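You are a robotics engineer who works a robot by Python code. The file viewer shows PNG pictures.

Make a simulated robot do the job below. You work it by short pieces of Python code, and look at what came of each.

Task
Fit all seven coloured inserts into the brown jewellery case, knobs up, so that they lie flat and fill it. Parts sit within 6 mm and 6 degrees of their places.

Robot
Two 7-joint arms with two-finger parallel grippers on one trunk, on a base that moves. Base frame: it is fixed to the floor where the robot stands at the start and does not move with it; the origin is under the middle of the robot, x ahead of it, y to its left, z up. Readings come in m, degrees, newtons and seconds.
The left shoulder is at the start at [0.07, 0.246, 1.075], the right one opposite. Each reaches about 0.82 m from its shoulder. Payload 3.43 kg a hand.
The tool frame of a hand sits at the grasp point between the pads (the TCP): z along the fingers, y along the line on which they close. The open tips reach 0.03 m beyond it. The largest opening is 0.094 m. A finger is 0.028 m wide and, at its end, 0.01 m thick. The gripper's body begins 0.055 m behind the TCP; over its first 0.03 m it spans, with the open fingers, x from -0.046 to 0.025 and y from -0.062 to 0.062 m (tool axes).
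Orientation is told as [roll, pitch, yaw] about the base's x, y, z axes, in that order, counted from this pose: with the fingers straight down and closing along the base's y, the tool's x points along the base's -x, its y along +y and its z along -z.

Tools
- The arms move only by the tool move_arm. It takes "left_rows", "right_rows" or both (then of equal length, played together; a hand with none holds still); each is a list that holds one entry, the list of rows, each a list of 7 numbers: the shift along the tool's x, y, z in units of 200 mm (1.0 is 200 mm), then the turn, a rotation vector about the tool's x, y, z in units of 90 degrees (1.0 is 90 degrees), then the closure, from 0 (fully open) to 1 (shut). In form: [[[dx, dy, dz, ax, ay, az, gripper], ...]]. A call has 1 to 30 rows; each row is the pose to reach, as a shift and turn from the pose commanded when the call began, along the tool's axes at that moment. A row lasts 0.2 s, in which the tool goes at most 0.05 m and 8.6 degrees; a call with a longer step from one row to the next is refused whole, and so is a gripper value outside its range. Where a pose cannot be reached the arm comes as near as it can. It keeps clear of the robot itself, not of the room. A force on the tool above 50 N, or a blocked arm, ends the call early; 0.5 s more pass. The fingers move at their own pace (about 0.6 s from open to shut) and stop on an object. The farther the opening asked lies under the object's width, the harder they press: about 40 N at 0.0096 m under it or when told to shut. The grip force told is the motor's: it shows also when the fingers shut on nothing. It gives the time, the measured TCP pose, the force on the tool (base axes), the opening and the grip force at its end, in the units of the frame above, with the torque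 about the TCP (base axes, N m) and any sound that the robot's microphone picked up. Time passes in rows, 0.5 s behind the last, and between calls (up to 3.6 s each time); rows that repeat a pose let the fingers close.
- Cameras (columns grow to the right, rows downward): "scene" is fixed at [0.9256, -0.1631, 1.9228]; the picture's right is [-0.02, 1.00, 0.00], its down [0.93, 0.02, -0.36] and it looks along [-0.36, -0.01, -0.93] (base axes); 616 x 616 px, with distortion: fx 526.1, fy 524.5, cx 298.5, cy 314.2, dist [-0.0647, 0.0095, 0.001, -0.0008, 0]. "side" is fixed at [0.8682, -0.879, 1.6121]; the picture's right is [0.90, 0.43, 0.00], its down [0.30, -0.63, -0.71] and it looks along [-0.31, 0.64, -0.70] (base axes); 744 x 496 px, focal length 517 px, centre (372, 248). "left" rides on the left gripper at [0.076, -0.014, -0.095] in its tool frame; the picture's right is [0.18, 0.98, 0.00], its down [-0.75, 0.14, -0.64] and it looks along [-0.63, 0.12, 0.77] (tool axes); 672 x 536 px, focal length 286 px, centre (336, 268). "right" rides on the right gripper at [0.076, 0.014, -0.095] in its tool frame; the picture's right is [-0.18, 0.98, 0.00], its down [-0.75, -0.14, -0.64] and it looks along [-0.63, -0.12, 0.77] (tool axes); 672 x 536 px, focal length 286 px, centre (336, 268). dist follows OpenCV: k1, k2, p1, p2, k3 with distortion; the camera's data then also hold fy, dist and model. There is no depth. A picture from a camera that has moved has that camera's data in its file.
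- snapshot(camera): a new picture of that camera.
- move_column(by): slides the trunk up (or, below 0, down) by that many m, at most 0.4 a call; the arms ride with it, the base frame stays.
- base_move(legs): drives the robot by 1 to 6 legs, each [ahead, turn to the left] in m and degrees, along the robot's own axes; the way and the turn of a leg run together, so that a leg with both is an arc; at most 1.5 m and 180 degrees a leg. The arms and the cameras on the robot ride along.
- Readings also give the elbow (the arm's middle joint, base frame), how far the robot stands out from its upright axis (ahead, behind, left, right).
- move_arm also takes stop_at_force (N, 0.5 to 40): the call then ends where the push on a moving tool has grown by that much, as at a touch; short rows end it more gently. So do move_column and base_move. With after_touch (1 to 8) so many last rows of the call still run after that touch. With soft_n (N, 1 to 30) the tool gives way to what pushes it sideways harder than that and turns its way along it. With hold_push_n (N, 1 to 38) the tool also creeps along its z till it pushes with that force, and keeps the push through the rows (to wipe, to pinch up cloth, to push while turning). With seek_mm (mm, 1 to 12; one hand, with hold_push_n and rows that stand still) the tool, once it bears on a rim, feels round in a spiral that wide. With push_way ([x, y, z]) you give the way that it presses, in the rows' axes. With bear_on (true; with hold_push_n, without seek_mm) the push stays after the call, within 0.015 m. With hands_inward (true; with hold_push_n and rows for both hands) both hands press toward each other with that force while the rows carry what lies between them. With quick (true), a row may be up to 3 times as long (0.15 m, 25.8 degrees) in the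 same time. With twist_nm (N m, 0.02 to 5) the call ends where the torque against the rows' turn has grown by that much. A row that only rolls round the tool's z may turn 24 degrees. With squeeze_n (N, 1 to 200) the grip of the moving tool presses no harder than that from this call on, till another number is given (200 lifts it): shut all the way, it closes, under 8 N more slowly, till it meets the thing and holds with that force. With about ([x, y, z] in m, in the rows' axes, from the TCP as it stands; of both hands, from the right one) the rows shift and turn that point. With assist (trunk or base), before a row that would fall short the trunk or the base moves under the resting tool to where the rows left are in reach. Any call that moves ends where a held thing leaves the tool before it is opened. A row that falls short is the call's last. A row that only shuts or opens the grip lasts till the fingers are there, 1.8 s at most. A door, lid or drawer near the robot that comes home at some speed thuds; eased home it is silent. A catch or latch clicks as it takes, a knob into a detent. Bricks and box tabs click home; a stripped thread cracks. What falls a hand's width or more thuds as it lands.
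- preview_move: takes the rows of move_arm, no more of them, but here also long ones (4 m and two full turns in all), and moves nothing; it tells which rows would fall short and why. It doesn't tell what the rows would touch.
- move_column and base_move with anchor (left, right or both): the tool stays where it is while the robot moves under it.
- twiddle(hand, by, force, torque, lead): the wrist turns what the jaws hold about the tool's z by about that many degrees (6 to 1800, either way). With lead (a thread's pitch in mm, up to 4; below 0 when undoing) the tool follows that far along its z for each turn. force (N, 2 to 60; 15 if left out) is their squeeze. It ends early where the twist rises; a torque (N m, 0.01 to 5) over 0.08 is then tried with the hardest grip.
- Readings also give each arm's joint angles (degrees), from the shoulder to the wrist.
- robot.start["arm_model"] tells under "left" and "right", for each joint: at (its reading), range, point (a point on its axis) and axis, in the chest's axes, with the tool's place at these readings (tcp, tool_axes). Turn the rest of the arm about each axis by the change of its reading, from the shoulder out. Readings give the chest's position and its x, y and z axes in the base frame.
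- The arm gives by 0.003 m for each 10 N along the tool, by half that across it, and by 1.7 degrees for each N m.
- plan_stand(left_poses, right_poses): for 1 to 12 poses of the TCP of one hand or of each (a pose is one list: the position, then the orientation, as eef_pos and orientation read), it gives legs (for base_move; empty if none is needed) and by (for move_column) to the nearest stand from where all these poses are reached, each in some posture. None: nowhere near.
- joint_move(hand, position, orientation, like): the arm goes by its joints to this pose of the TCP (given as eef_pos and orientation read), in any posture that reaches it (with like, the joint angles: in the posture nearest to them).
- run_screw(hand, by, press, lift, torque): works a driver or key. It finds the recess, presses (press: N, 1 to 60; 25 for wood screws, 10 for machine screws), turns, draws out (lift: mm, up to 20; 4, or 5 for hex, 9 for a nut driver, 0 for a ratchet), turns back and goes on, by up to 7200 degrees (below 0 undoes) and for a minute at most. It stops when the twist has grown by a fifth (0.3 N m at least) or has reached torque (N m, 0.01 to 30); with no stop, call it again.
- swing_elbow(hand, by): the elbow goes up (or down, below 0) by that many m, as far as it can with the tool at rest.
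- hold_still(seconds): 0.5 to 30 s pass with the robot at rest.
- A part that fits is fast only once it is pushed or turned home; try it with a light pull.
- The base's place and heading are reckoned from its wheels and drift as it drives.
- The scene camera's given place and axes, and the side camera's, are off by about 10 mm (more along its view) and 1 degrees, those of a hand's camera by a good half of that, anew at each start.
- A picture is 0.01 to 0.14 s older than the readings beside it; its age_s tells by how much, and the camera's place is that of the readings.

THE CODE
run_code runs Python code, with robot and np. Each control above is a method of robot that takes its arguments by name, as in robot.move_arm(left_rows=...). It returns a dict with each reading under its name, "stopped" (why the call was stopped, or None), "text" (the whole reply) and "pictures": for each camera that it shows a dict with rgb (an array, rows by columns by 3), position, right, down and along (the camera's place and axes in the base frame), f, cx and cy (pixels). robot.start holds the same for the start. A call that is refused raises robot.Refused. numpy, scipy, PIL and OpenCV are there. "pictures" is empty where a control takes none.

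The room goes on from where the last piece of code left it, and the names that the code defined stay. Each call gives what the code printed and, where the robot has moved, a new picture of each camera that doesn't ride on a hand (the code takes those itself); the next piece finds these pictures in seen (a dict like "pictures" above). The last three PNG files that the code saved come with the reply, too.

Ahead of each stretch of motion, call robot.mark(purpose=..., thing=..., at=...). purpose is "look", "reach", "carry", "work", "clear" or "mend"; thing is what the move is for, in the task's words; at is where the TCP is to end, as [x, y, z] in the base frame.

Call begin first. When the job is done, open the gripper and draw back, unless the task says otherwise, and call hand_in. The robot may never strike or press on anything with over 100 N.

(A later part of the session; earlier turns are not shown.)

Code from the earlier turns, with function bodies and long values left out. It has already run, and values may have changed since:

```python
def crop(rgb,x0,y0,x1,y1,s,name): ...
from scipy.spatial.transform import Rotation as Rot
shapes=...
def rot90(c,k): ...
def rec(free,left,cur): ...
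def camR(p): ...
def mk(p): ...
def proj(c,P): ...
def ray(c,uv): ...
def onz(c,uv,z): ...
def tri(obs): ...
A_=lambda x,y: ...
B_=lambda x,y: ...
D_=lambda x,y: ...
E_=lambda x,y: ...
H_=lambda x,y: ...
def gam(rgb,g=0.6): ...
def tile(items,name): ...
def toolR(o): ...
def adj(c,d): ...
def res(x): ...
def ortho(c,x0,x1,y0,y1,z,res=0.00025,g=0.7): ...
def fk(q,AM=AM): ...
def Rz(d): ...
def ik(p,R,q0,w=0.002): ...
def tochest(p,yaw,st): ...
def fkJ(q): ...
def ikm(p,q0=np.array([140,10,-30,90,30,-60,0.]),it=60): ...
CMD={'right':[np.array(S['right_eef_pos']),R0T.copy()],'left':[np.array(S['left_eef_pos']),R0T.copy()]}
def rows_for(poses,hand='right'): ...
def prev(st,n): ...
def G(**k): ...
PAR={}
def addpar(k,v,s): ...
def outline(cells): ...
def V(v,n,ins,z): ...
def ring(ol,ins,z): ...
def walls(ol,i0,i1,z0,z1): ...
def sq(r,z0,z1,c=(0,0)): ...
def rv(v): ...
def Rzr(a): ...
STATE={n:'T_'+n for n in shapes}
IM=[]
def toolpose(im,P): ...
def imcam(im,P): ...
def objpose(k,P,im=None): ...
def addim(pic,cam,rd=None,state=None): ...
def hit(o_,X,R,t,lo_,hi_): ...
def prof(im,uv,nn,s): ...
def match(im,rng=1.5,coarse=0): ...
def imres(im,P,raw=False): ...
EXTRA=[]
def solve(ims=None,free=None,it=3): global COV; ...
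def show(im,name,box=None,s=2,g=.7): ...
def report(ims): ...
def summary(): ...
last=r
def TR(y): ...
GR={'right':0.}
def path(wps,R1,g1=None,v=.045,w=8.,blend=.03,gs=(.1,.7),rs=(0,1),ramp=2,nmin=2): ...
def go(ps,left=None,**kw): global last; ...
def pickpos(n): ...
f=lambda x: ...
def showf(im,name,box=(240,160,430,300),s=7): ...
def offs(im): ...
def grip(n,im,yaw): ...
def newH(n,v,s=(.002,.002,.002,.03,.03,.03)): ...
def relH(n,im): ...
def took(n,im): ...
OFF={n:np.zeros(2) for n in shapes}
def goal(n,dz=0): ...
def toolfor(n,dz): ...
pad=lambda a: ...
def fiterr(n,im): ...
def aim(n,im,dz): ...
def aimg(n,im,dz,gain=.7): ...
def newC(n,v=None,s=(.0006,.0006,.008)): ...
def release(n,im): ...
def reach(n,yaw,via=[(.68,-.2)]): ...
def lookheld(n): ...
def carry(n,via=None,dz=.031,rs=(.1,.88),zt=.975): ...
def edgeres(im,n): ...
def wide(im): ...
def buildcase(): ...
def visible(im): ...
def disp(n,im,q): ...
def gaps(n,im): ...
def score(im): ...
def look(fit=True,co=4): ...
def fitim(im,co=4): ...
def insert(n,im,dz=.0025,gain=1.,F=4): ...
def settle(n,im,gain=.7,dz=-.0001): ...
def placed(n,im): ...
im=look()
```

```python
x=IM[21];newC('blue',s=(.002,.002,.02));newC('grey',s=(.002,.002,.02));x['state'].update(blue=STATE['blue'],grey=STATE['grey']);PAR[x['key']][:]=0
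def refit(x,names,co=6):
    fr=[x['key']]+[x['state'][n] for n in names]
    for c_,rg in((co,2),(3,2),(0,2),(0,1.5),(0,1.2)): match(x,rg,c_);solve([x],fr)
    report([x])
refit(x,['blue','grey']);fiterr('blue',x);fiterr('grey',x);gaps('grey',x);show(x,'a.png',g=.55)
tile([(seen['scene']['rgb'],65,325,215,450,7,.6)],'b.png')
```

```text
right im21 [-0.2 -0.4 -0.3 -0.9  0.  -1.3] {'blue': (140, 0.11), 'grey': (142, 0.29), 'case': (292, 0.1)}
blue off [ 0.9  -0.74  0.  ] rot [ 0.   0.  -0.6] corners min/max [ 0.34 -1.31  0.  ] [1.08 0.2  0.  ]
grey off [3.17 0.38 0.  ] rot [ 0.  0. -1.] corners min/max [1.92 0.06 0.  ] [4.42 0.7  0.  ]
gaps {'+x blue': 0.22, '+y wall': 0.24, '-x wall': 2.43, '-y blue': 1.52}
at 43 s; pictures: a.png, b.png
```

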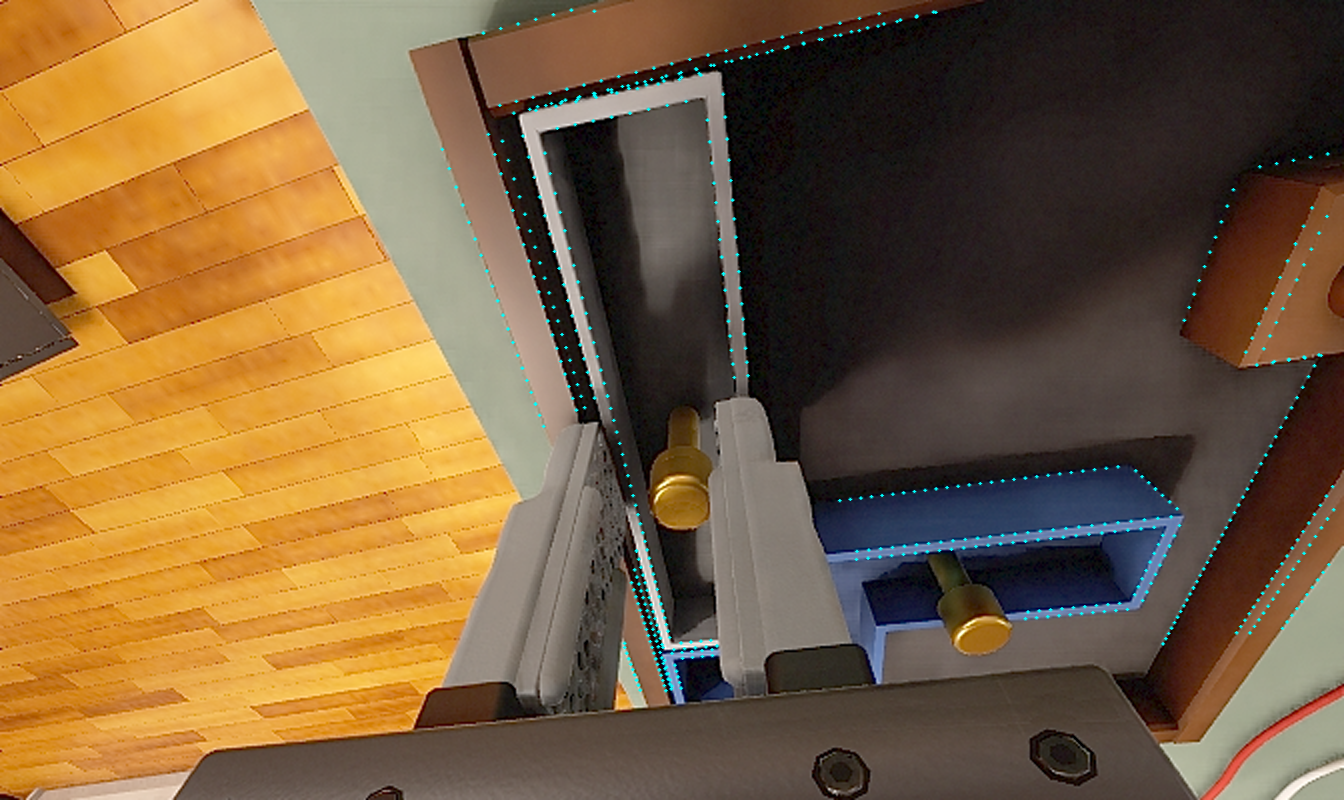

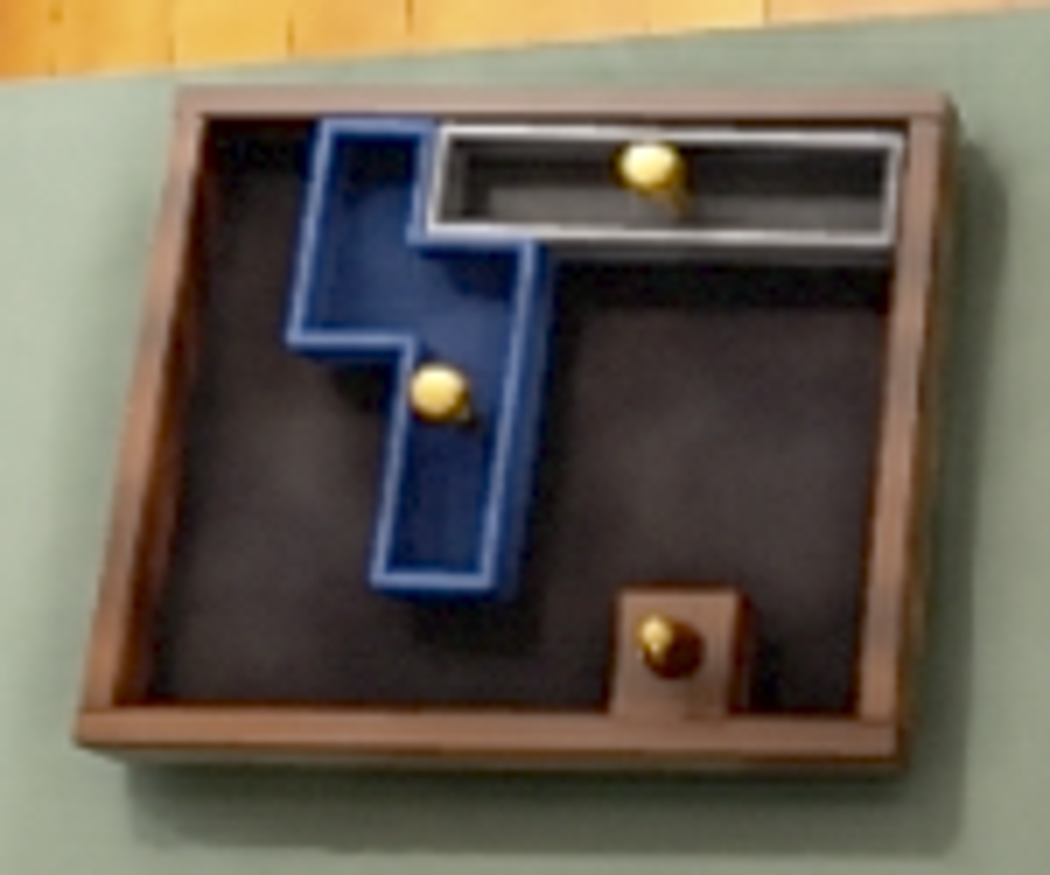

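```python
solve(it=2);OFF['grey']=np.zeros(2)
BIAS=np.array([.0012,-.0004,.0016])
def carry(n,via=None,dz=.029,rs=(.08,.92),zt=.975):
    p,R=toolfor(n,dz);p=p-BIAS;p0=CMD['right'][0]
    robot.mark(purpose='carry',thing='the %s insert'%n,at=[float(v) for v in toolfor(n,0)[0]])
    R0=CMD['right'][1];d=Rot.from_matrix(R@R0.T).as_rotvec()
    go(path([np.r_[p0[:2],zt]]+([np.r_[via,zt]] if via else [])+[np.r_[p[:2],zt],p],R,None,v=.047,w=8.5,blend=.035,rs=rs,ramp=3,longway=d[2]>2.5))
    newH(n,PAR[STATE[n]],(.0007,.0007,.0003,.02,.01,.01))
    for o_,k in STATE.items():
        if k[0]=='C' and o_!='case': newC(o_,s=(.001,.001,.01))
def path(wps,R1,g1=None,v=.045,w=8.,blend=.03,gs=(.1,.7),rs=(0,1),ramp=2,nmin=2,longway=False):
    p0,R0=CMD['right'];g0=GR['right'];g1=g0 if g1 is None else g1
    W=[p0]+[np.array(x,float) for x in wps];Q=[W[0]]
    for i in range(1,len(W)-1):
        a=W[i-1]-W[i];b=W[i+1]-W[i];la,lb=np.linalg.norm(a),np.linalg.norm(b)
        A=W[i]+a/la*min(blend,la/2);B=W[i]+b/lb*min(blend,lb/2)
        Q+=[(1-t)**2*A+2*t*(1-t)*W[i]+t*t*B for t in np.linspace(0,1,12)]
    Q=np.array(Q+[W[-1]]);s=np.r_[0,np.cumsum(np.linalg.norm(np.diff(Q,axis=0),axis=1)+1e-9)];Ln=s[-1]
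    dr=Rot.from_matrix(R0.T@R1).as_rotvec()
    if longway: dr=dr*(1-2*np.pi/np.linalg.norm(dr))
    u=np.linspace(0,1,801);fr=np.clip((u-rs[0])/(rs[1]-rs[0]),0,1)
    cost=np.r_[0,np.cumsum(np.maximum(np.diff(u)*Ln/v,np.diff(fr)*np.degrees(np.linalg.norm(dr))/w))]
    n=nmin
    while True:
        k=np.arange(n);sp=np.minimum(1,np.minimum(k+1,n-k)/(ramp+1))
        if sp.sum()>=cost[-1]: break
        n+=1
    uu=np.interp(np.cumsum(sp)/sp.sum()*cost[-1],cost,u)
    return [(np.array([np.interp(x*Ln,s,Q[:,i]) for i in range(3)]),R0@rv(dr*np.interp(x,u,fr)),g0+(g1-g0)*float(np.clip((x-gs[0])/(gs[1]-gs[0]),0,1))) for x in uu]
grip('red',im,50.3)
im=lookheld('red')
assert .011<last['right_grip_width']<.017
OFF['red']=np.array([.0058,0])
carry('red',(.65,-.18))
im=look(co=5);[fiterr(n,im) for n in('red','grey','blue')];gaps('red',im);show(im,'a.png',g=.55)
```

```text
t 45.3 7 rows [0.5608, 0.062, 0.8992] [0.0, 0.5, 50.4] err [0.5 1.5 0.7] [-0.16 -0.01  0.22] F [0.6, -0.7, 1.4] w 0.0137 39.8 q [143.2, -10.5, 11.3, 122.5, 10.0, -23.1, -4.1]  
right im23 [-0.4 -1.3  0.6  1.3 -1.3 -0.8] {'yellow': (101, 0.13), 'green': (114, 0.24), 'purple': (41, 0.21), 'red': (218, 0.07)}
H10_red [  0.31   0.18 -56.54] [-4.498e+01  2.000e-02 -3.300e-01]
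Traceback (most recent call last):
  File "code37", line 35, in <module>
    carry('red',(.65,-.18))
    ~~~~~^^^^^^^^^^^^^^^^^^
  File "code37", line 8, in carry
    go(path([np.r_[p0[:2],zt]]+([np.r_[via,zt]] if via else [])+[np.r_[p[:2],zt],p],R,None,v=.047,w=8.5,blend=.035,rs=rs,ramp=3,longway=d[2]>2.5))
    ~~^^^^^^^^^^^^^^^^^^^^^^^^^^^^^^^^^^^^^^^^^^^^^^^^^^^^^^^^^^^^^^^^^^^^^^^^^^^^^^^^^^^^^^^^^^^^^^^^^^^^^^^^^^^^^^^^^^^^^^^^^^^^^^^^^^^^^^^^^^^^
  File "code14", line 28, in go
    if 'every row is in reach' not in t: raise RuntimeError(t)
                                         ^^^^^^^^^^^^^^^^^^^^^
RuntimeError: right hand would fall short: row 24, 25, 26, 27 (row 24: joint 1, 7 at its end (1 is at the shoulder); short by 0.007 m and 79.0 degrees; another posture of the arm reaches the last pose; with assist the robot looks for a place from which the rows are in reach)
at 45 s; pictures: scene, side
```

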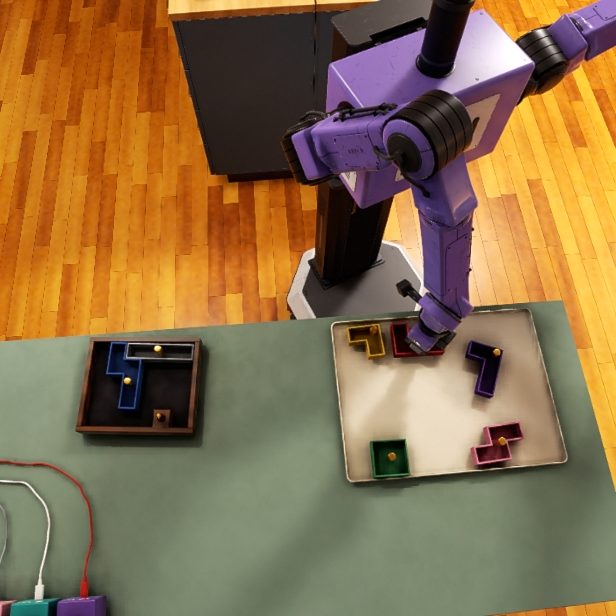

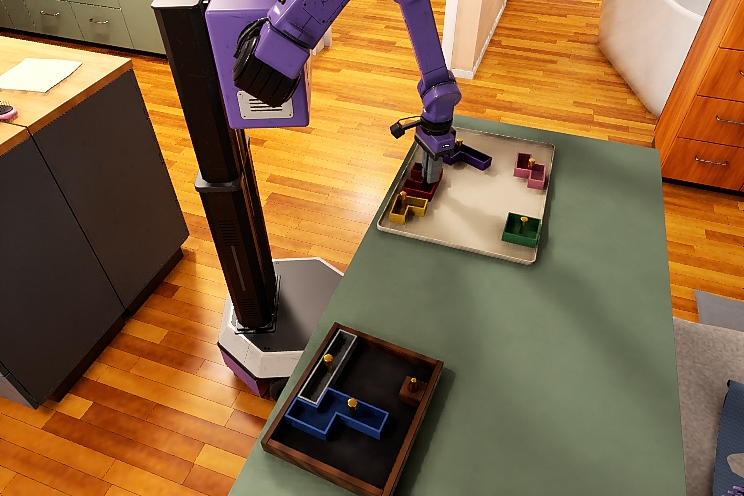

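```python
def rows_for(poses,hand='right'):
    p0,R0=CMD[hand];rows=[];pr=np.zeros(3)
    for p,R,g in poses:
        r_=Rot.from_matrix(R0.T@R).as_rotvec();a=np.linalg.norm(r_)
        if a>1:
            alt=r_*(1-2*np.pi/a)
            if np.linalg.norm(alt-pr)<np.linalg.norm(r_-pr): r_=alt
        pr=r_;rows.append([float(v) for v in np.r_[R0.T@(p-p0)/.2,r_/(np.pi/2),g]])
    return rows
carry('red',(.65,-.18))
im=look(co=5);[fiterr(n,im) for n in('red','grey','blue')];gaps('red',im);show(im,'a.png',g=.55)
```

```text
t 51.3 27 rows [0.6339, -0.4689, 0.9348] [-0.1, 0.4, -133.1] err [ 1.2  0.9 -0.2] [0.1  0.02 0.27] F [0.6, -0.2, -0.4] w 0.0137 40.0 q [141.2, 31.2, -67.0, 102.7, 52.6, -48.9, 74.8]  
right im24 [-0.3  0.4  0.3  2.2  0.2 -1. ] {'red': (223, 0.08), 'blue': (135, 0.07), 'grey': (28, 0.19), 'case': (415, 0.06)}
scores [654, 653, 567, 653, 654, 591, 654, 653] seen-cmd [0.87 1.31 0.16] [0.23 0.03 0.21]
red off [-0.29  2.04 27.61] rot [ 0.27 -0.05  0.21] corners min/max [-0.48  1.98 27.34] [-0.09  2.24 27.92]
grey off [2.7  0.39 0.  ] rot [ 0.    0.   -1.05] corners min/max [1.39 0.05 0.  ] [4.01 0.72 0.  ]
blue off [ 0.75 -0.76  0.  ] rot [ 0.   0.  -0.6] corners min/max [ 0.19 -1.32  0.  ] [0.94 0.18 0.  ]
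gaps {'+y wall': -1.26, '-x grey': 2.47, '-y blue': 3.34}
at 51 s; pictures: scene, side, a.png
```

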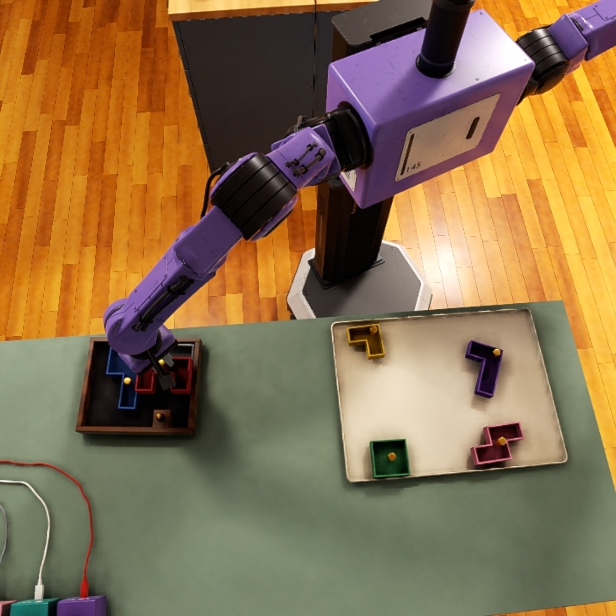

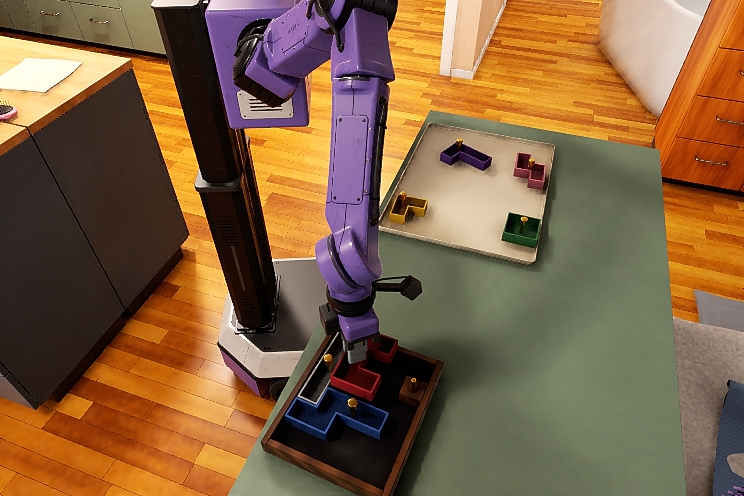

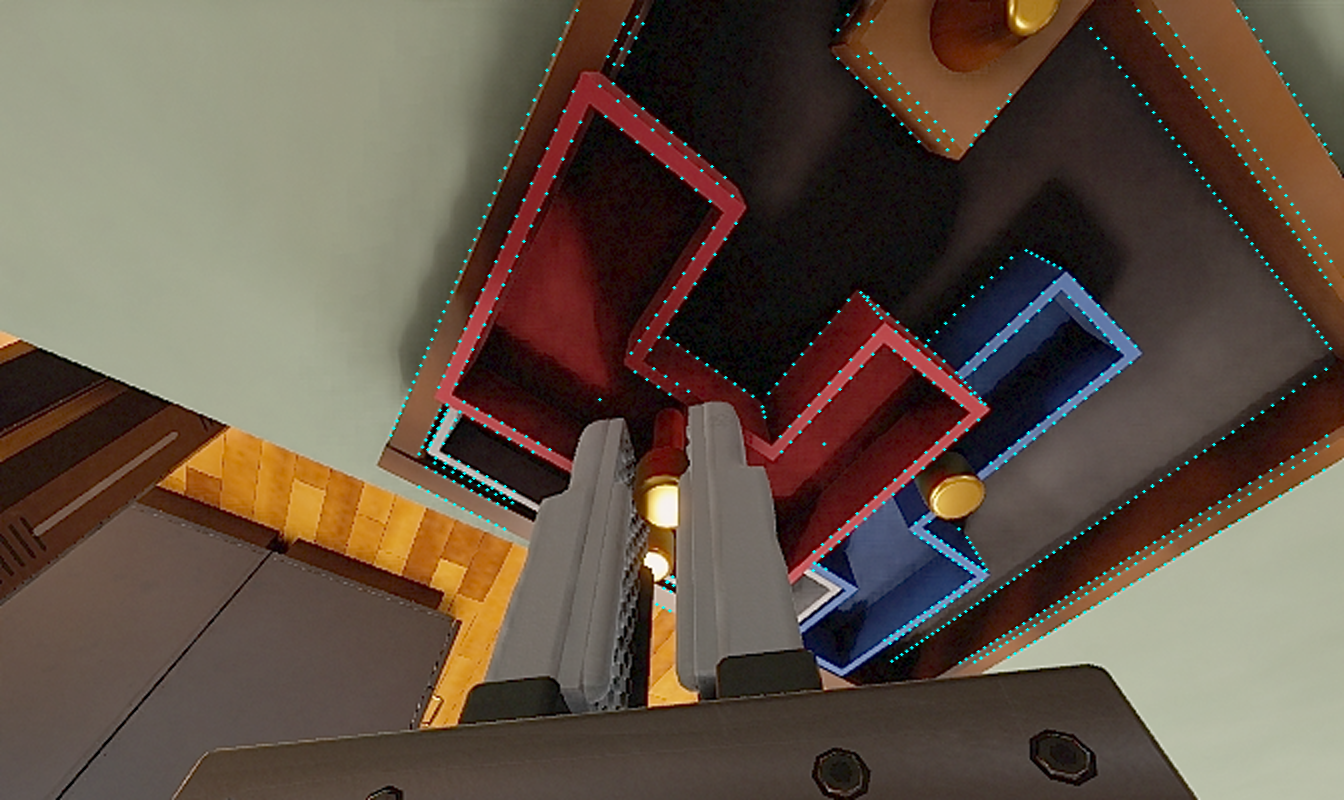

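```python
OFF['red']=np.array([.0055,.0006])
im=insert('red',im)
```

```text
t 53.1 7 rows [0.6353, -0.4719, 0.9105] [0.1, 0.2, -133.5] err [ 2.5 -0.9  0.7] [ 0.09 -0.04  0.08] F [-0.4, 0.1, -0.4] w 0.0137 39.7 q [139.1, 34.4, -64.6, 101.2, 52.6, -45.6, 73.7]  
right im25 [-0.8 -0.1  0.8 -0.3  0.  -2.8] {'red': (217, 0.09), 'blue': (120, 0.1), 'grey': (57, 0.26), 'case': (357, 0.08)}
scores [559, 561, 471, 560, 559, 561, 559, 293] seen-cmd [ 1.68 -1.01  1.42] [ 0.08 -0.04 -0.09]
red off [ 0.7  -2.53  3.86] rot [-0.2   0.   -0.32] corners min/max [ 0.4  -2.82  3.66] [ 1.   -2.43  4.05]
gaps {'+y wall': 2.8, '-x grey': 3.7, '-y blue': -0.24}
at 53 s; pictures: scene, side
```

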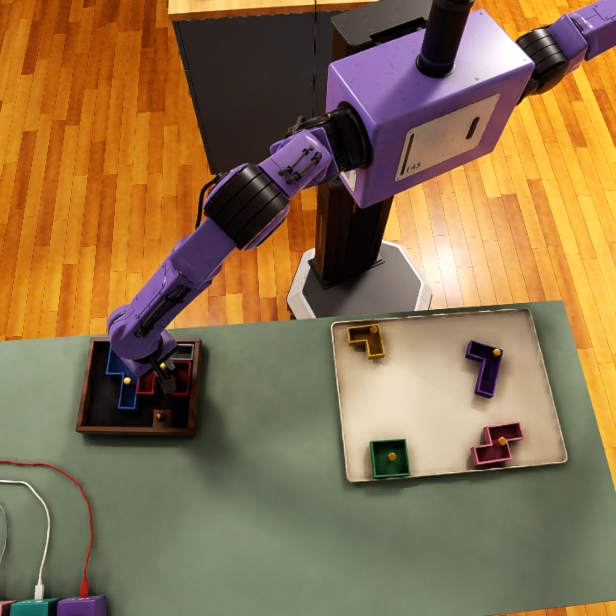

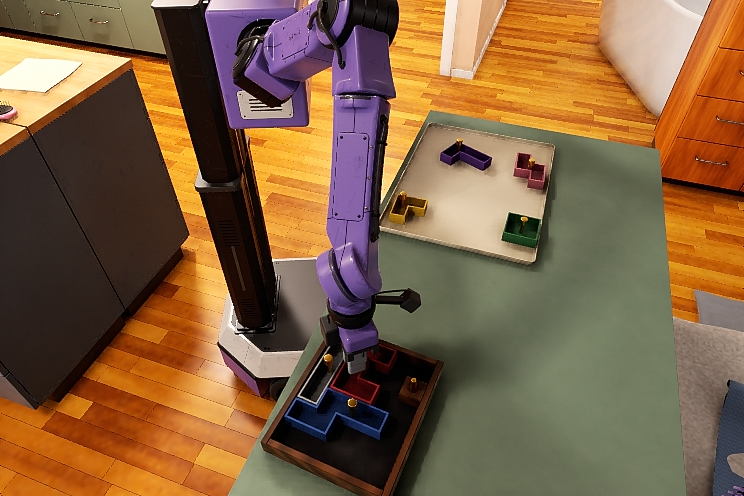

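```python
def renew(s=(.001,.001,.01)):
    for o_,k in list(STATE.items()):
        if k[0]=='C' and o_!='case': newC(o_,s=s)
def setC(n,dx,dy,da,s=(.002,.002,.02)):
    R,t=goal(n);Rc=objpose(STATE['case'],PAR)[0];t=t+Rc@np.r_[np.array([dx,dy])/1000-OFF[n],0];newC(n,[t[0],t[1],np.arctan2(R[1,0],R[0,0])+np.radians(da)],s)
def allerr(im):
    sv=dict(OFF)
    for n in shapes:
        OFF[n]=np.zeros(2)
        if im['state'][n][0]!='T': fiterr(n,im)
    OFF.update(sv)
OFF['red']=np.array([-.0010,.0001])
p,R=aimg('red',im,.0006,1.)
go(path([p],R,None,v=.0022,ramp=0),stop_at_force=6)
newH('red',PAR[STATE['red']],(.0005,.0005,.0003,.01,.01,.01));renew();setC('grey',.2,.3,0)
im=look(co=4);allerr(im);gaps('red',im);show(im,'a.png',g=.55)
```

```text
t 54.4 4 rows [0.6273, -0.4685, 0.9079] [0.1, 0.3, -133.3] err [1.8 0.9 1.3] [-0.04 -0.11 -0.04] F [0.4, 0.0, -1.6] w 0.0137 39.7 q [139.9, 34.4, -64.9, 103.0, 52.6, -44.0, 71.6]  
right im26 [-0.6 -0.9  0.1 -1.8  0.6  0.8] {'red': (211, 0.08), 'blue': (166, 0.05), 'grey': (41, 0.14), 'case': (251, 0.07)}
scores [561, 545, 443, 544, 402, 561, 523, 532] seen-cmd [1.12 0.02 1.38] [-0.14 -0.07  0.  ]
red off [-1.57  0.85  0.58] rot [-0.19  0.02  0.1 ] corners min/max [-1.66  0.82  0.38] [-1.48  0.94  0.76]
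blue off [ 0.77 -1.12  0.  ] rot [ 0.    0.   -0.38] corners min/max [ 0.42 -1.47  0.  ] [ 0.89 -0.52  0.  ]
grey off [-0.22  0.55  0.  ] rot [0.   0.   0.12] corners min/max [-0.37  0.51  0.  ] [-0.08  0.59  0.  ]
gaps {'+y wall': 0.03, '-x grey': -0.17, '-y blue': 2.74}
at 54 s; pictures: scene, side, a.png
```

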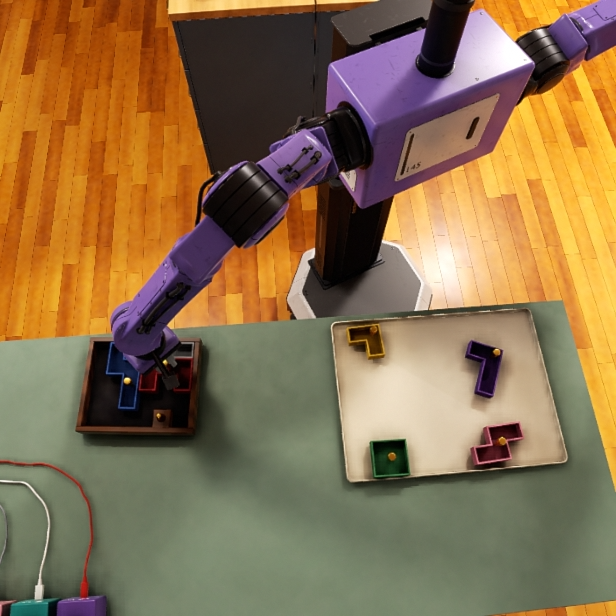

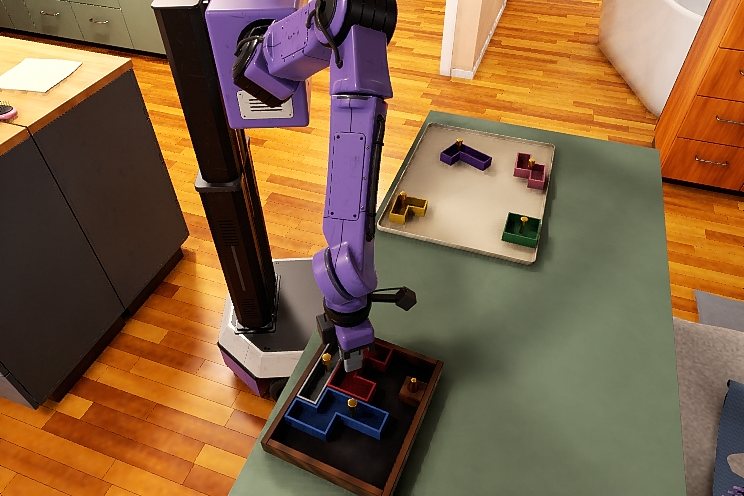

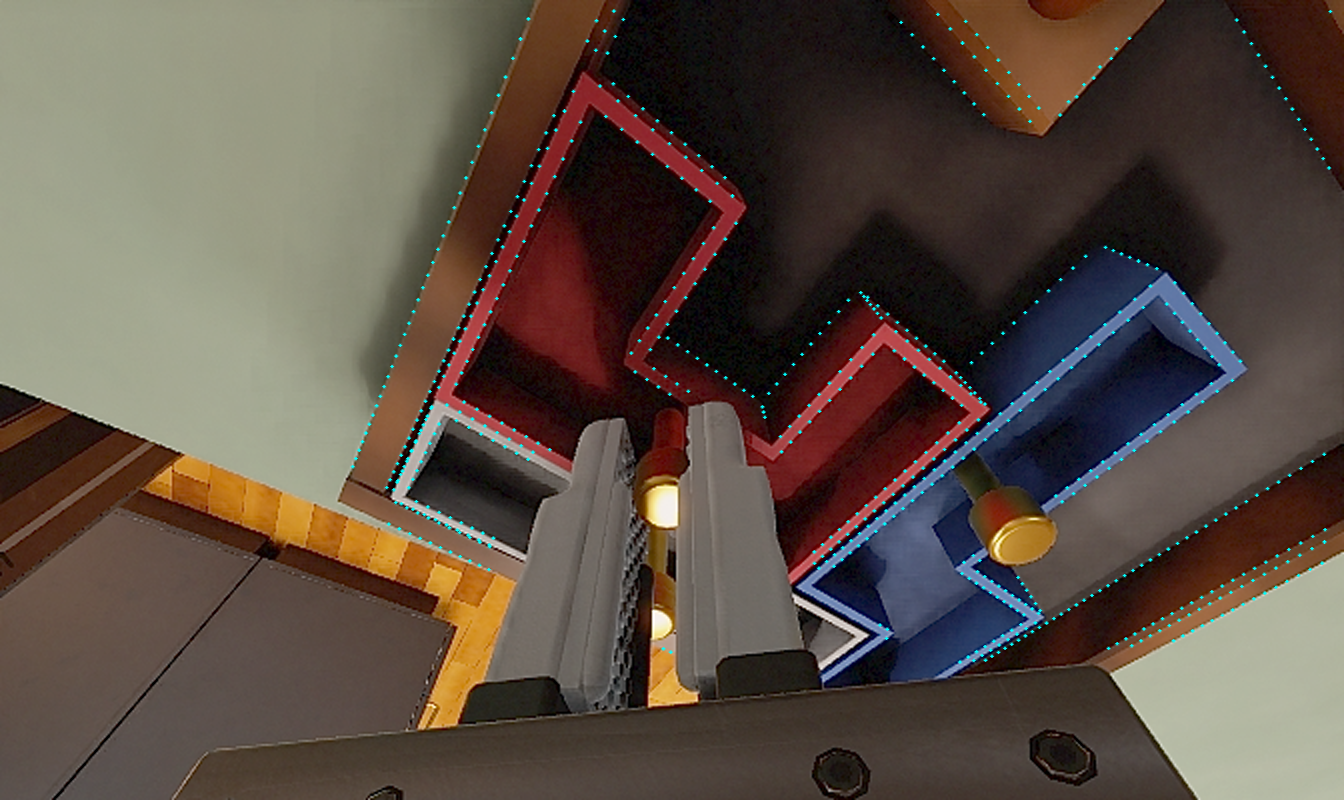

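```python
def release(n,im,d=(0,0,0)):
    placed(n,im);p,R=CMD['right'];p=p+d
    robot.mark(purpose='clear',thing='the %s insert'%n,at=[float(v) for v in p])
    go([(p,R,1-w/.094) for w in(.006,.0093,.0126,.0126,.0158,.0158,.019,.025)])
    renew((.0015,.0015,.015))
def lookset(names):
    im=look(fit=False);refit(im,names,6);fitim(im,2);allerr(im);return im
release('red',im,np.array([0,-.0004,-.0005]))
im=lookset(['red','blue','grey']);show(im,'a.png',g=.55)
```

```text
t 56.6 8 rows [0.6278, -0.4706, 0.9072] [0.0, 0.3, -133.2] err [ 2.3 -0.8  1.1] [ 0.03 -0.04  0.06] F [-0.1, -0.4, 0.3] w 0.0252 0.1 q [139.7, 34.6, -64.8, 102.7, 52.5, -44.1, 71.8]  
right im27 [-0.5  1.  -0.  -2.1  0.   0.3] {'red': (207, 0.08), 'blue': (155, 0.05), 'grey': (62, 0.32), 'case': (271, 0.08)}
right im27 [-0.4  0.9  0.  -1.9  0.1  0.3] {'red': (208, 0.08), 'blue': (155, 0.05), 'grey': (62, 0.31), 'case': (270, 0.07)}
scores [574, 574, 574, 575, 574, 574, 575, 574] seen-cmd [1.83 0.07 1.11] [-0.08 -0.03  0.07]
red off [-0.96  0.69  0.  ] rot [0.   0.   0.17] corners min/max [-1.12  0.63  0.  ] [-0.8   0.85  0.  ]
blue off [ 0.79 -1.04  0.  ] rot [ 0.    0.   -0.36] corners min/max [ 0.45 -1.37  0.  ] [ 0.9  -0.47  0.  ]
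grey off [-0.38  0.53  0.  ] rot [0.   0.   0.27] corners min/max [-0.71  0.44  0.  ] [-0.04  0.61  0.  ]
at 57 s; pictures: scene, side, a.png
```

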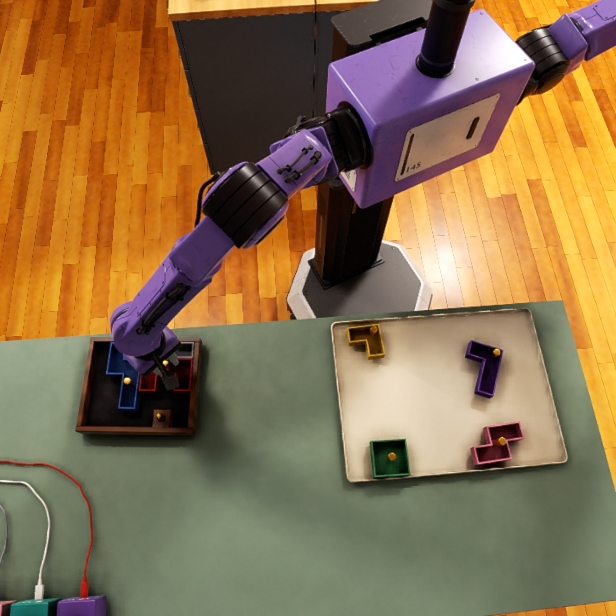

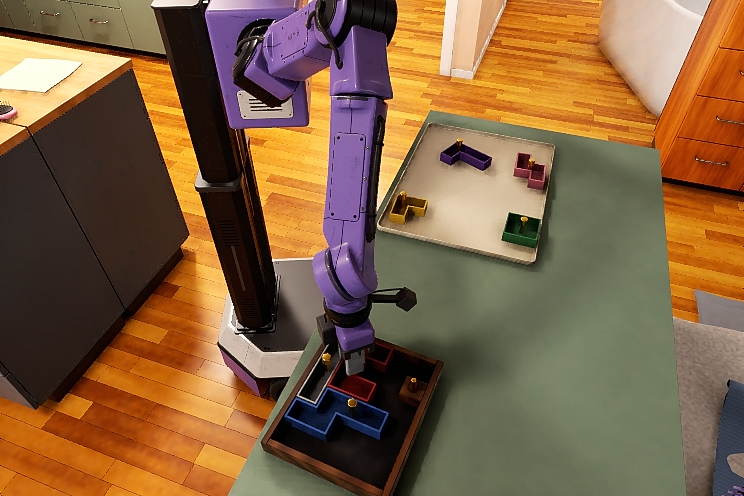

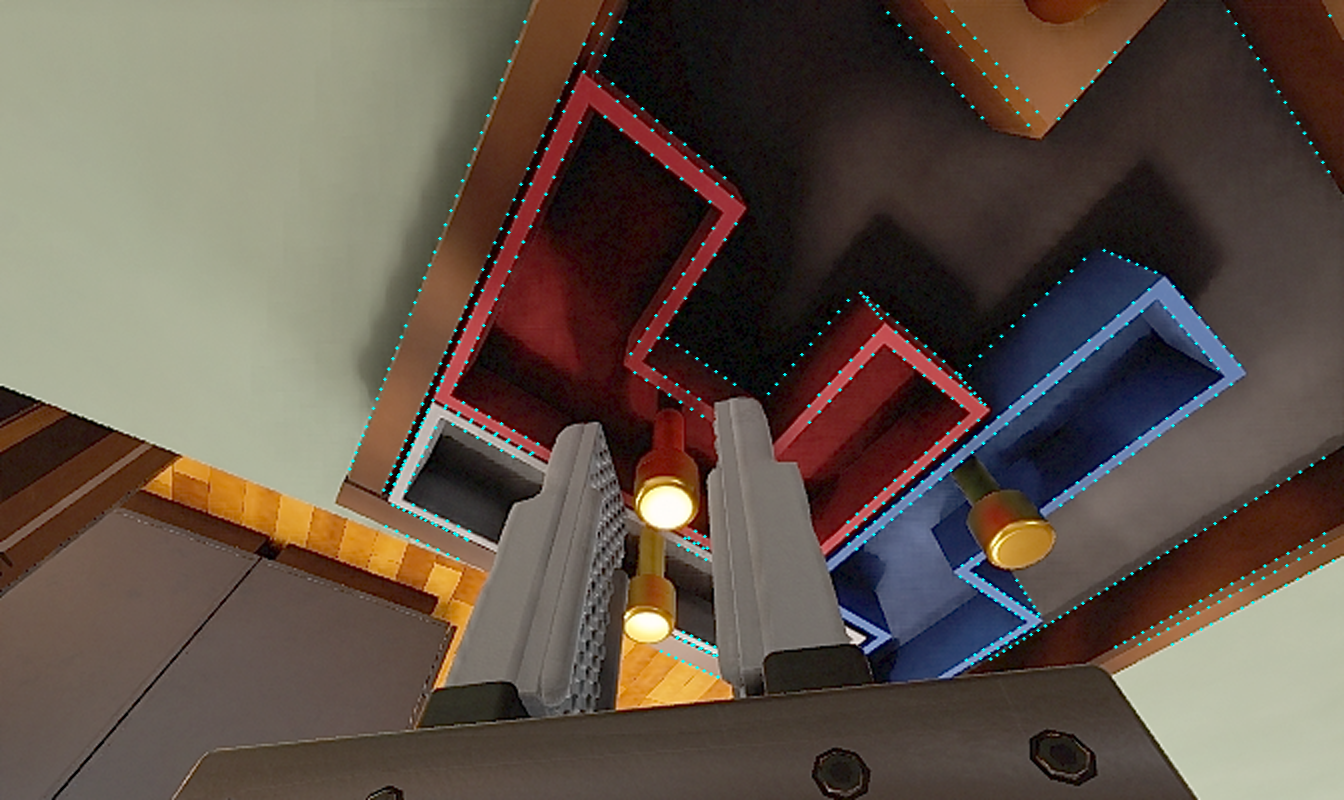

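```python
OFF['red']=np.zeros(2)
reach('pink',-12,[])
im=look();show(im,'a.png')
```

```text
t 61.3 21 rows [0.7606, 0.2111, 0.9291] [-0.2, 0.0, -11.9] err [-0.5 -1.4  0.9] [-0.2   0.04  0.1 ] F [-0.1, -0.7, 0.6] w 0.0343 0.1 q [110.1, -14.4, -2.3, 48.4, 28.1, -72.5, 70.1]  
right im28 [ 0.3  0.4  1.4 -1.2  1.  -0.9] {'green': (198, 0.24), 'purple': (11, 0.23), 'pink': (167, 0.09)}
scores [270, 270, 269, 141, 270, 269, 270, 244] seen-cmd [-0.2  -0.95  2.32] [-0.26  0.1   0.05]
at 61 s; pictures: scene, side, a.png
```

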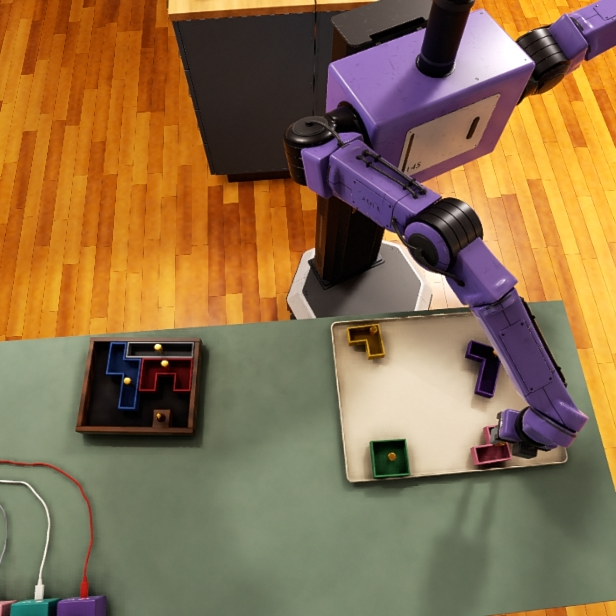

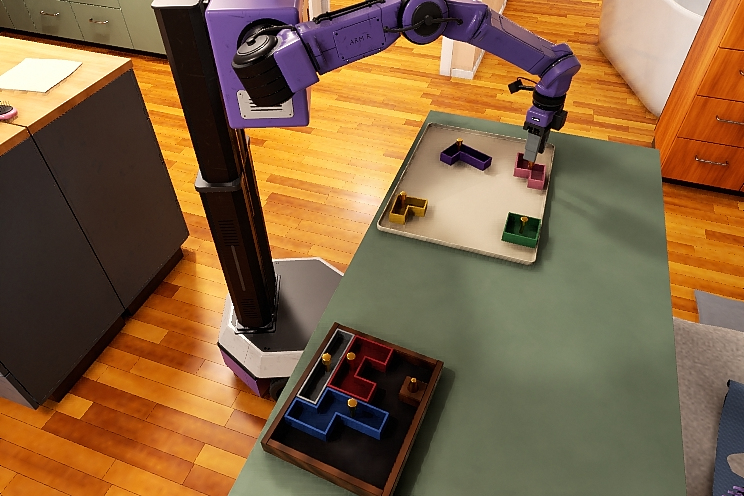

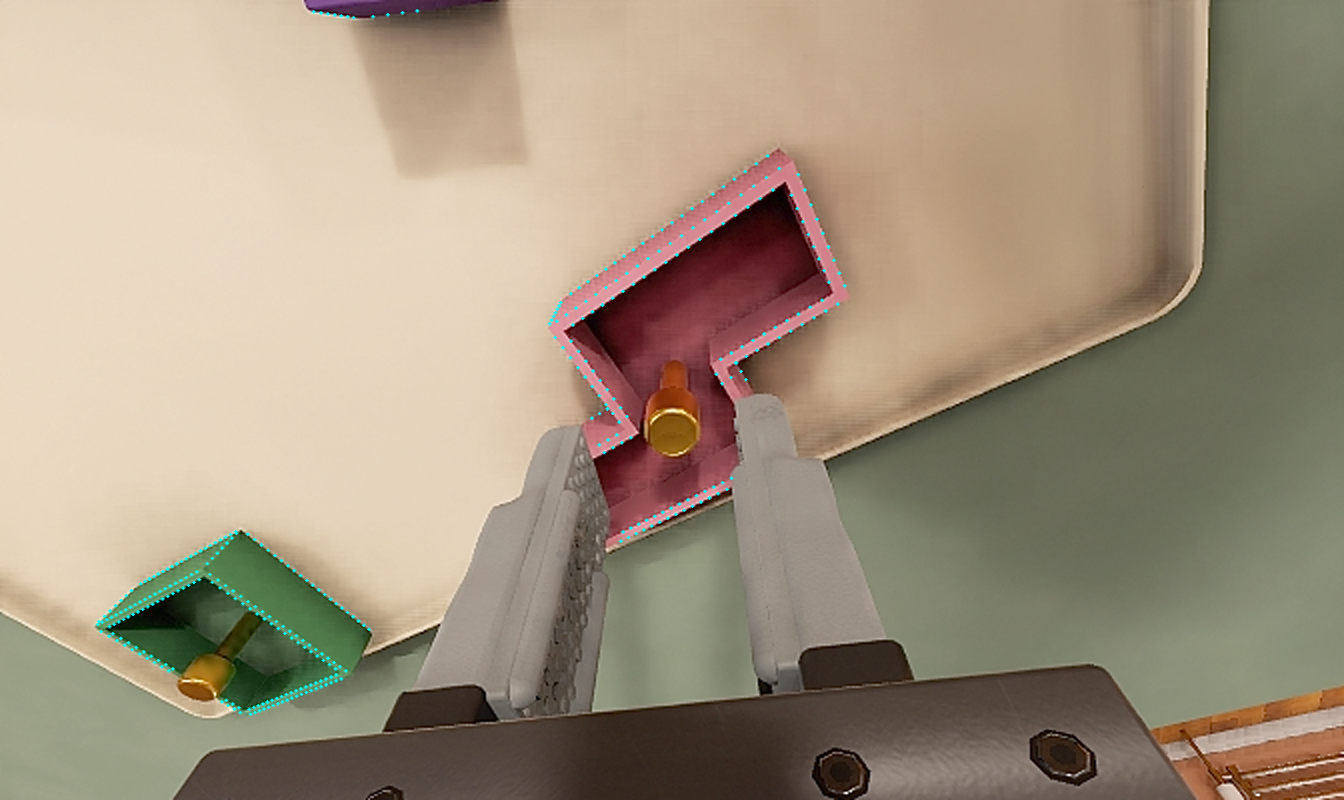

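```python
grip('pink',im,-12)
im=lookheld('pink')
assert .011<last['right_grip_width']<.017
OFF['pink']=np.array([-.0002,.00055]);BIAS=np.array([.0015,-.0007,.0014])
carry('pink',None,dz=.035,zt=.98)
im=look(co=5);allerr(im);gaps('pink',im);show(im,'a.png',g=.55)
```

```text
t 63.6 7 rows [0.7619, 0.2128, 0.9008] [0.2, 0.0, -12.0] err [ 0.7 -0.6  3.1] [-0.07  0.06  0.05] F [0.4, -0.4, 0.3] w 0.0135 39.4 q [105.5, -14.2, -2.9, 45.6, 27.2, -70.1, 69.3]  
right im29 [-0.   0.7 -0.7  1.   1.4  0.1] {'green': (154, 0.2), 'pink': (98, 0.08)}
H14_pink [  0.23  -2.8  -56.05] [21.68 -0.33  0.07]
t 68.1 20 rows [0.7001, -0.4496, 0.9397] [0.3, 0.2, -109.8] err [-0.3  0.2 -0.9] [ 0.27 -0.06  0.23] F [0.2, -0.7, -0.3] w 0.0134 40.1 q [144.5, 35.1, -57.5, 92.6, 34.0, -49.4, 73.0]  
right im30 [ 1.  -0.3  0.9 -1.2  1.1 -1.3] {'red': (78, 0.13), 'blue': (27, 0.08), 'grey': (91, 0.26), 'pink': (97, 0.06), 'case': (388, 0.16)}
scores [462, 465, 464, 400, 426, 465, 464, 463] seen-cmd [ 0.7  -0.09 -0.02] [ 0.2  -0.    0.16]
red off [-0.9   0.46  0.  ] rot [0.   0.   0.24] corners min/max [-1.13  0.39  0.  ] [-0.68  0.69  0.  ]
blue off [ 0.75 -1.17  0.  ] rot [ 0.    0.   -0.29] corners min/max [ 0.48 -1.45  0.  ] [ 0.84 -0.72  0.  ]
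grey off [-0.53  0.27  0.  ] rot [0.   0.   0.24] corners min/max [-0.83  0.19  0.  ] [-0.23  0.34  0.  ]
pink off [-0.97  1.47 33.74] rot [0.37 0.03 0.1 ] corners min/max [-1.03  1.38 33.5 ] [-0.91  1.56 33.97]
gaps {'+x block': 2.0, '+x wall': 1.91, '+y red': 0.32, '+y wall': -0.62, '-x red': 1.08, '-y block': 2.6, '-y red': 1.91}
at 68 s; pictures: scene, side, a.png
```

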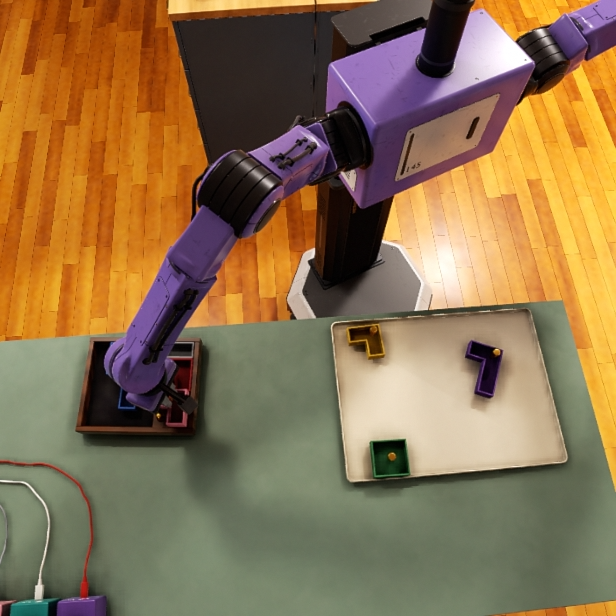

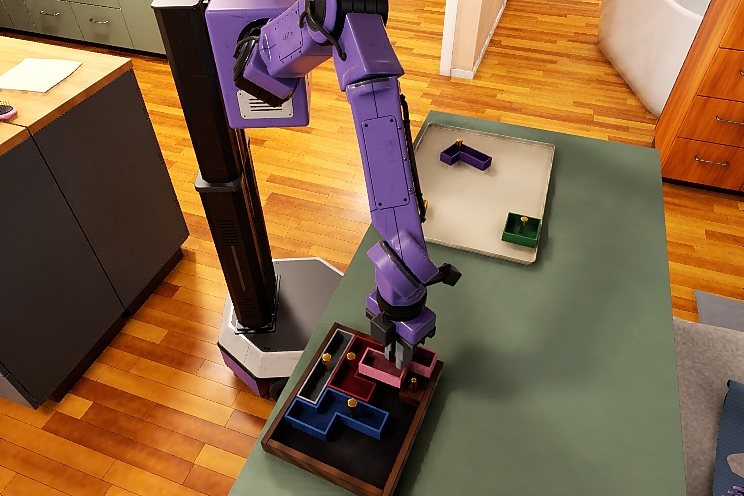

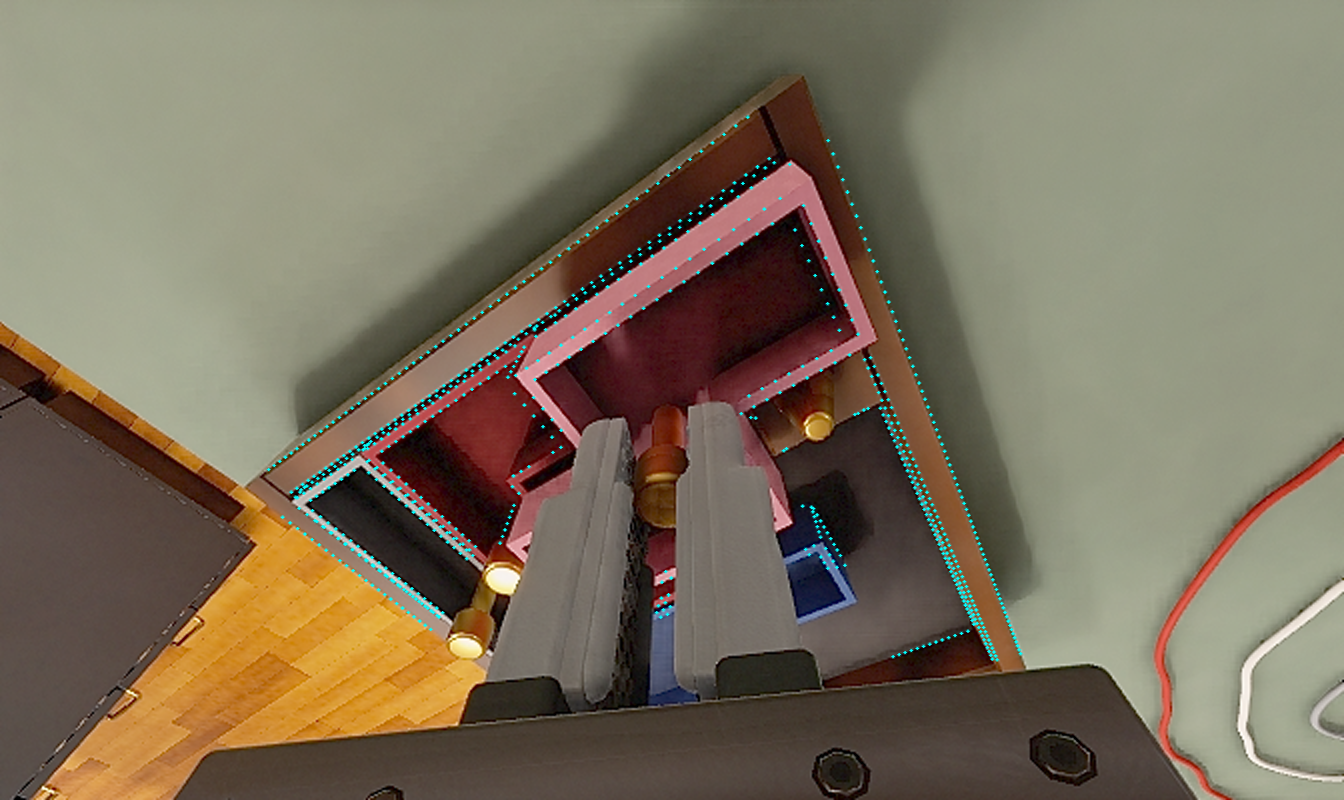

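```python
for x in IM[-2:]:
    k=x['state']['pink'];v=PAR[k].copy();v[:2]=[-.001,.0002];addpar(k,v,(.002,.0004,.002,.03,.02,.02));refit(x,['pink'],0);print(k,(PAR[k][:3]*1000).round(2),np.degrees(PAR[k][3:]).round(2))
fitim(im,0);allerr(im);gaps('pink',im);show(im,'a.png',(110,20,540,360),3,.55)
def lookheld(n):
    im=look(fit=False);k0=im['state'].pop(n)
    for c_,rg in((4,2),(0,1.5)): match(im,rg,c_);solve([im],[im['key']])
    v=relH(n,im);v[1]=.00025;k=newH(n,v,(.002,.0004,.002,.03,.02,.02));im['state'][n]=k
    def f(P,k=k,im=im):
        R,t=objpose(k,P,im);return np.r_[(t[2]-P['ztray'][0])/.0003,R[:2,2]/.004]
    EXTRA.append((f,[k,im['key'],'ztray']));rs=[];p0=PAR[im['key']].copy()
    for dx in(-3,-2,-1,0,1,2,3):
        PAR[k]=v+[dx/1000,0,0,0,0,0];PAR[im['key']]=p0.copy()
        for rg in(3,2,1.2): match(im,rg);solve([im],[k,im['key']])
        rs.append((score(im),PAR[k].copy(),PAR[im['key']].copy()))
    _,PAR[k],PAR[im['key']]=max(rs,key=lambda r:r[0]);match(im,1.2)
    solve(it=2);report([im]);v=PAR[k];print([int(r[0]) for r in rs],k,(v[:3]*1000).round(2),np.degrees(v[3:]).round(2));return im
```

```text
right im29 [-0.   0.7 -0.8  1.1  1.4  0. ] {'green': (155, 0.2), 'pink': (112, 0.08)}
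H14_pink [-9.100e-01  5.000e-02 -5.606e+01] [21.71 -0.32  0.12]
right im30 [ 1.1 -0.3  0.9 -1.2  1.2 -1.3] {'red': (81, 0.14), 'blue': (27, 0.08), 'grey': (91, 0.26), 'pink': (115, 0.07), 'case': (386, 0.17)}
H15_pink [ -1.01  -0.   -55.99] [21.68 -0.31  0.27]
right im30 [ 1.  -0.3  0.9 -1.2  1.2 -1.3] {'red': (81, 0.14), 'blue': (27, 0.08), 'grey': (91, 0.27), 'pink': (115, 0.07), 'case': (381, 0.16)}
scores [499, 499, 433, 500, 448, 496, 499, 500] seen-cmd [ 0.69 -0.07 -0.01] [0.2  0.   0.16]
red off [-0.92  0.46  0.  ] rot [0.   0.   0.25] corners min/max [-1.15  0.38  0.  ] [-0.69  0.69  0.  ]
blue off [ 0.75 -1.18  0.  ] rot [ 0.   0.  -0.3] corners min/max [ 0.48 -1.45  0.  ] [ 0.84 -0.71  0.  ]
grey off [-0.55  0.26  0.  ] rot [0.   0.   0.25] corners min/max [-0.86  0.19  0.  ] [-0.24  0.34  0.  ]
pink off [ 2.13  1.47 33.73] rot [ 0.38 -0.08  0.16] corners min/max [ 2.03  1.32 33.41] [ 2.22  1.61 34.04]
gaps {'+x block': -1.13, '+x wall': -1.19, '+y red': 0.37, '+y wall': -0.67, '-x red': 4.22, '-y block': 2.61, '-y red': 1.89}
at 68 s; pictures: a.png
```

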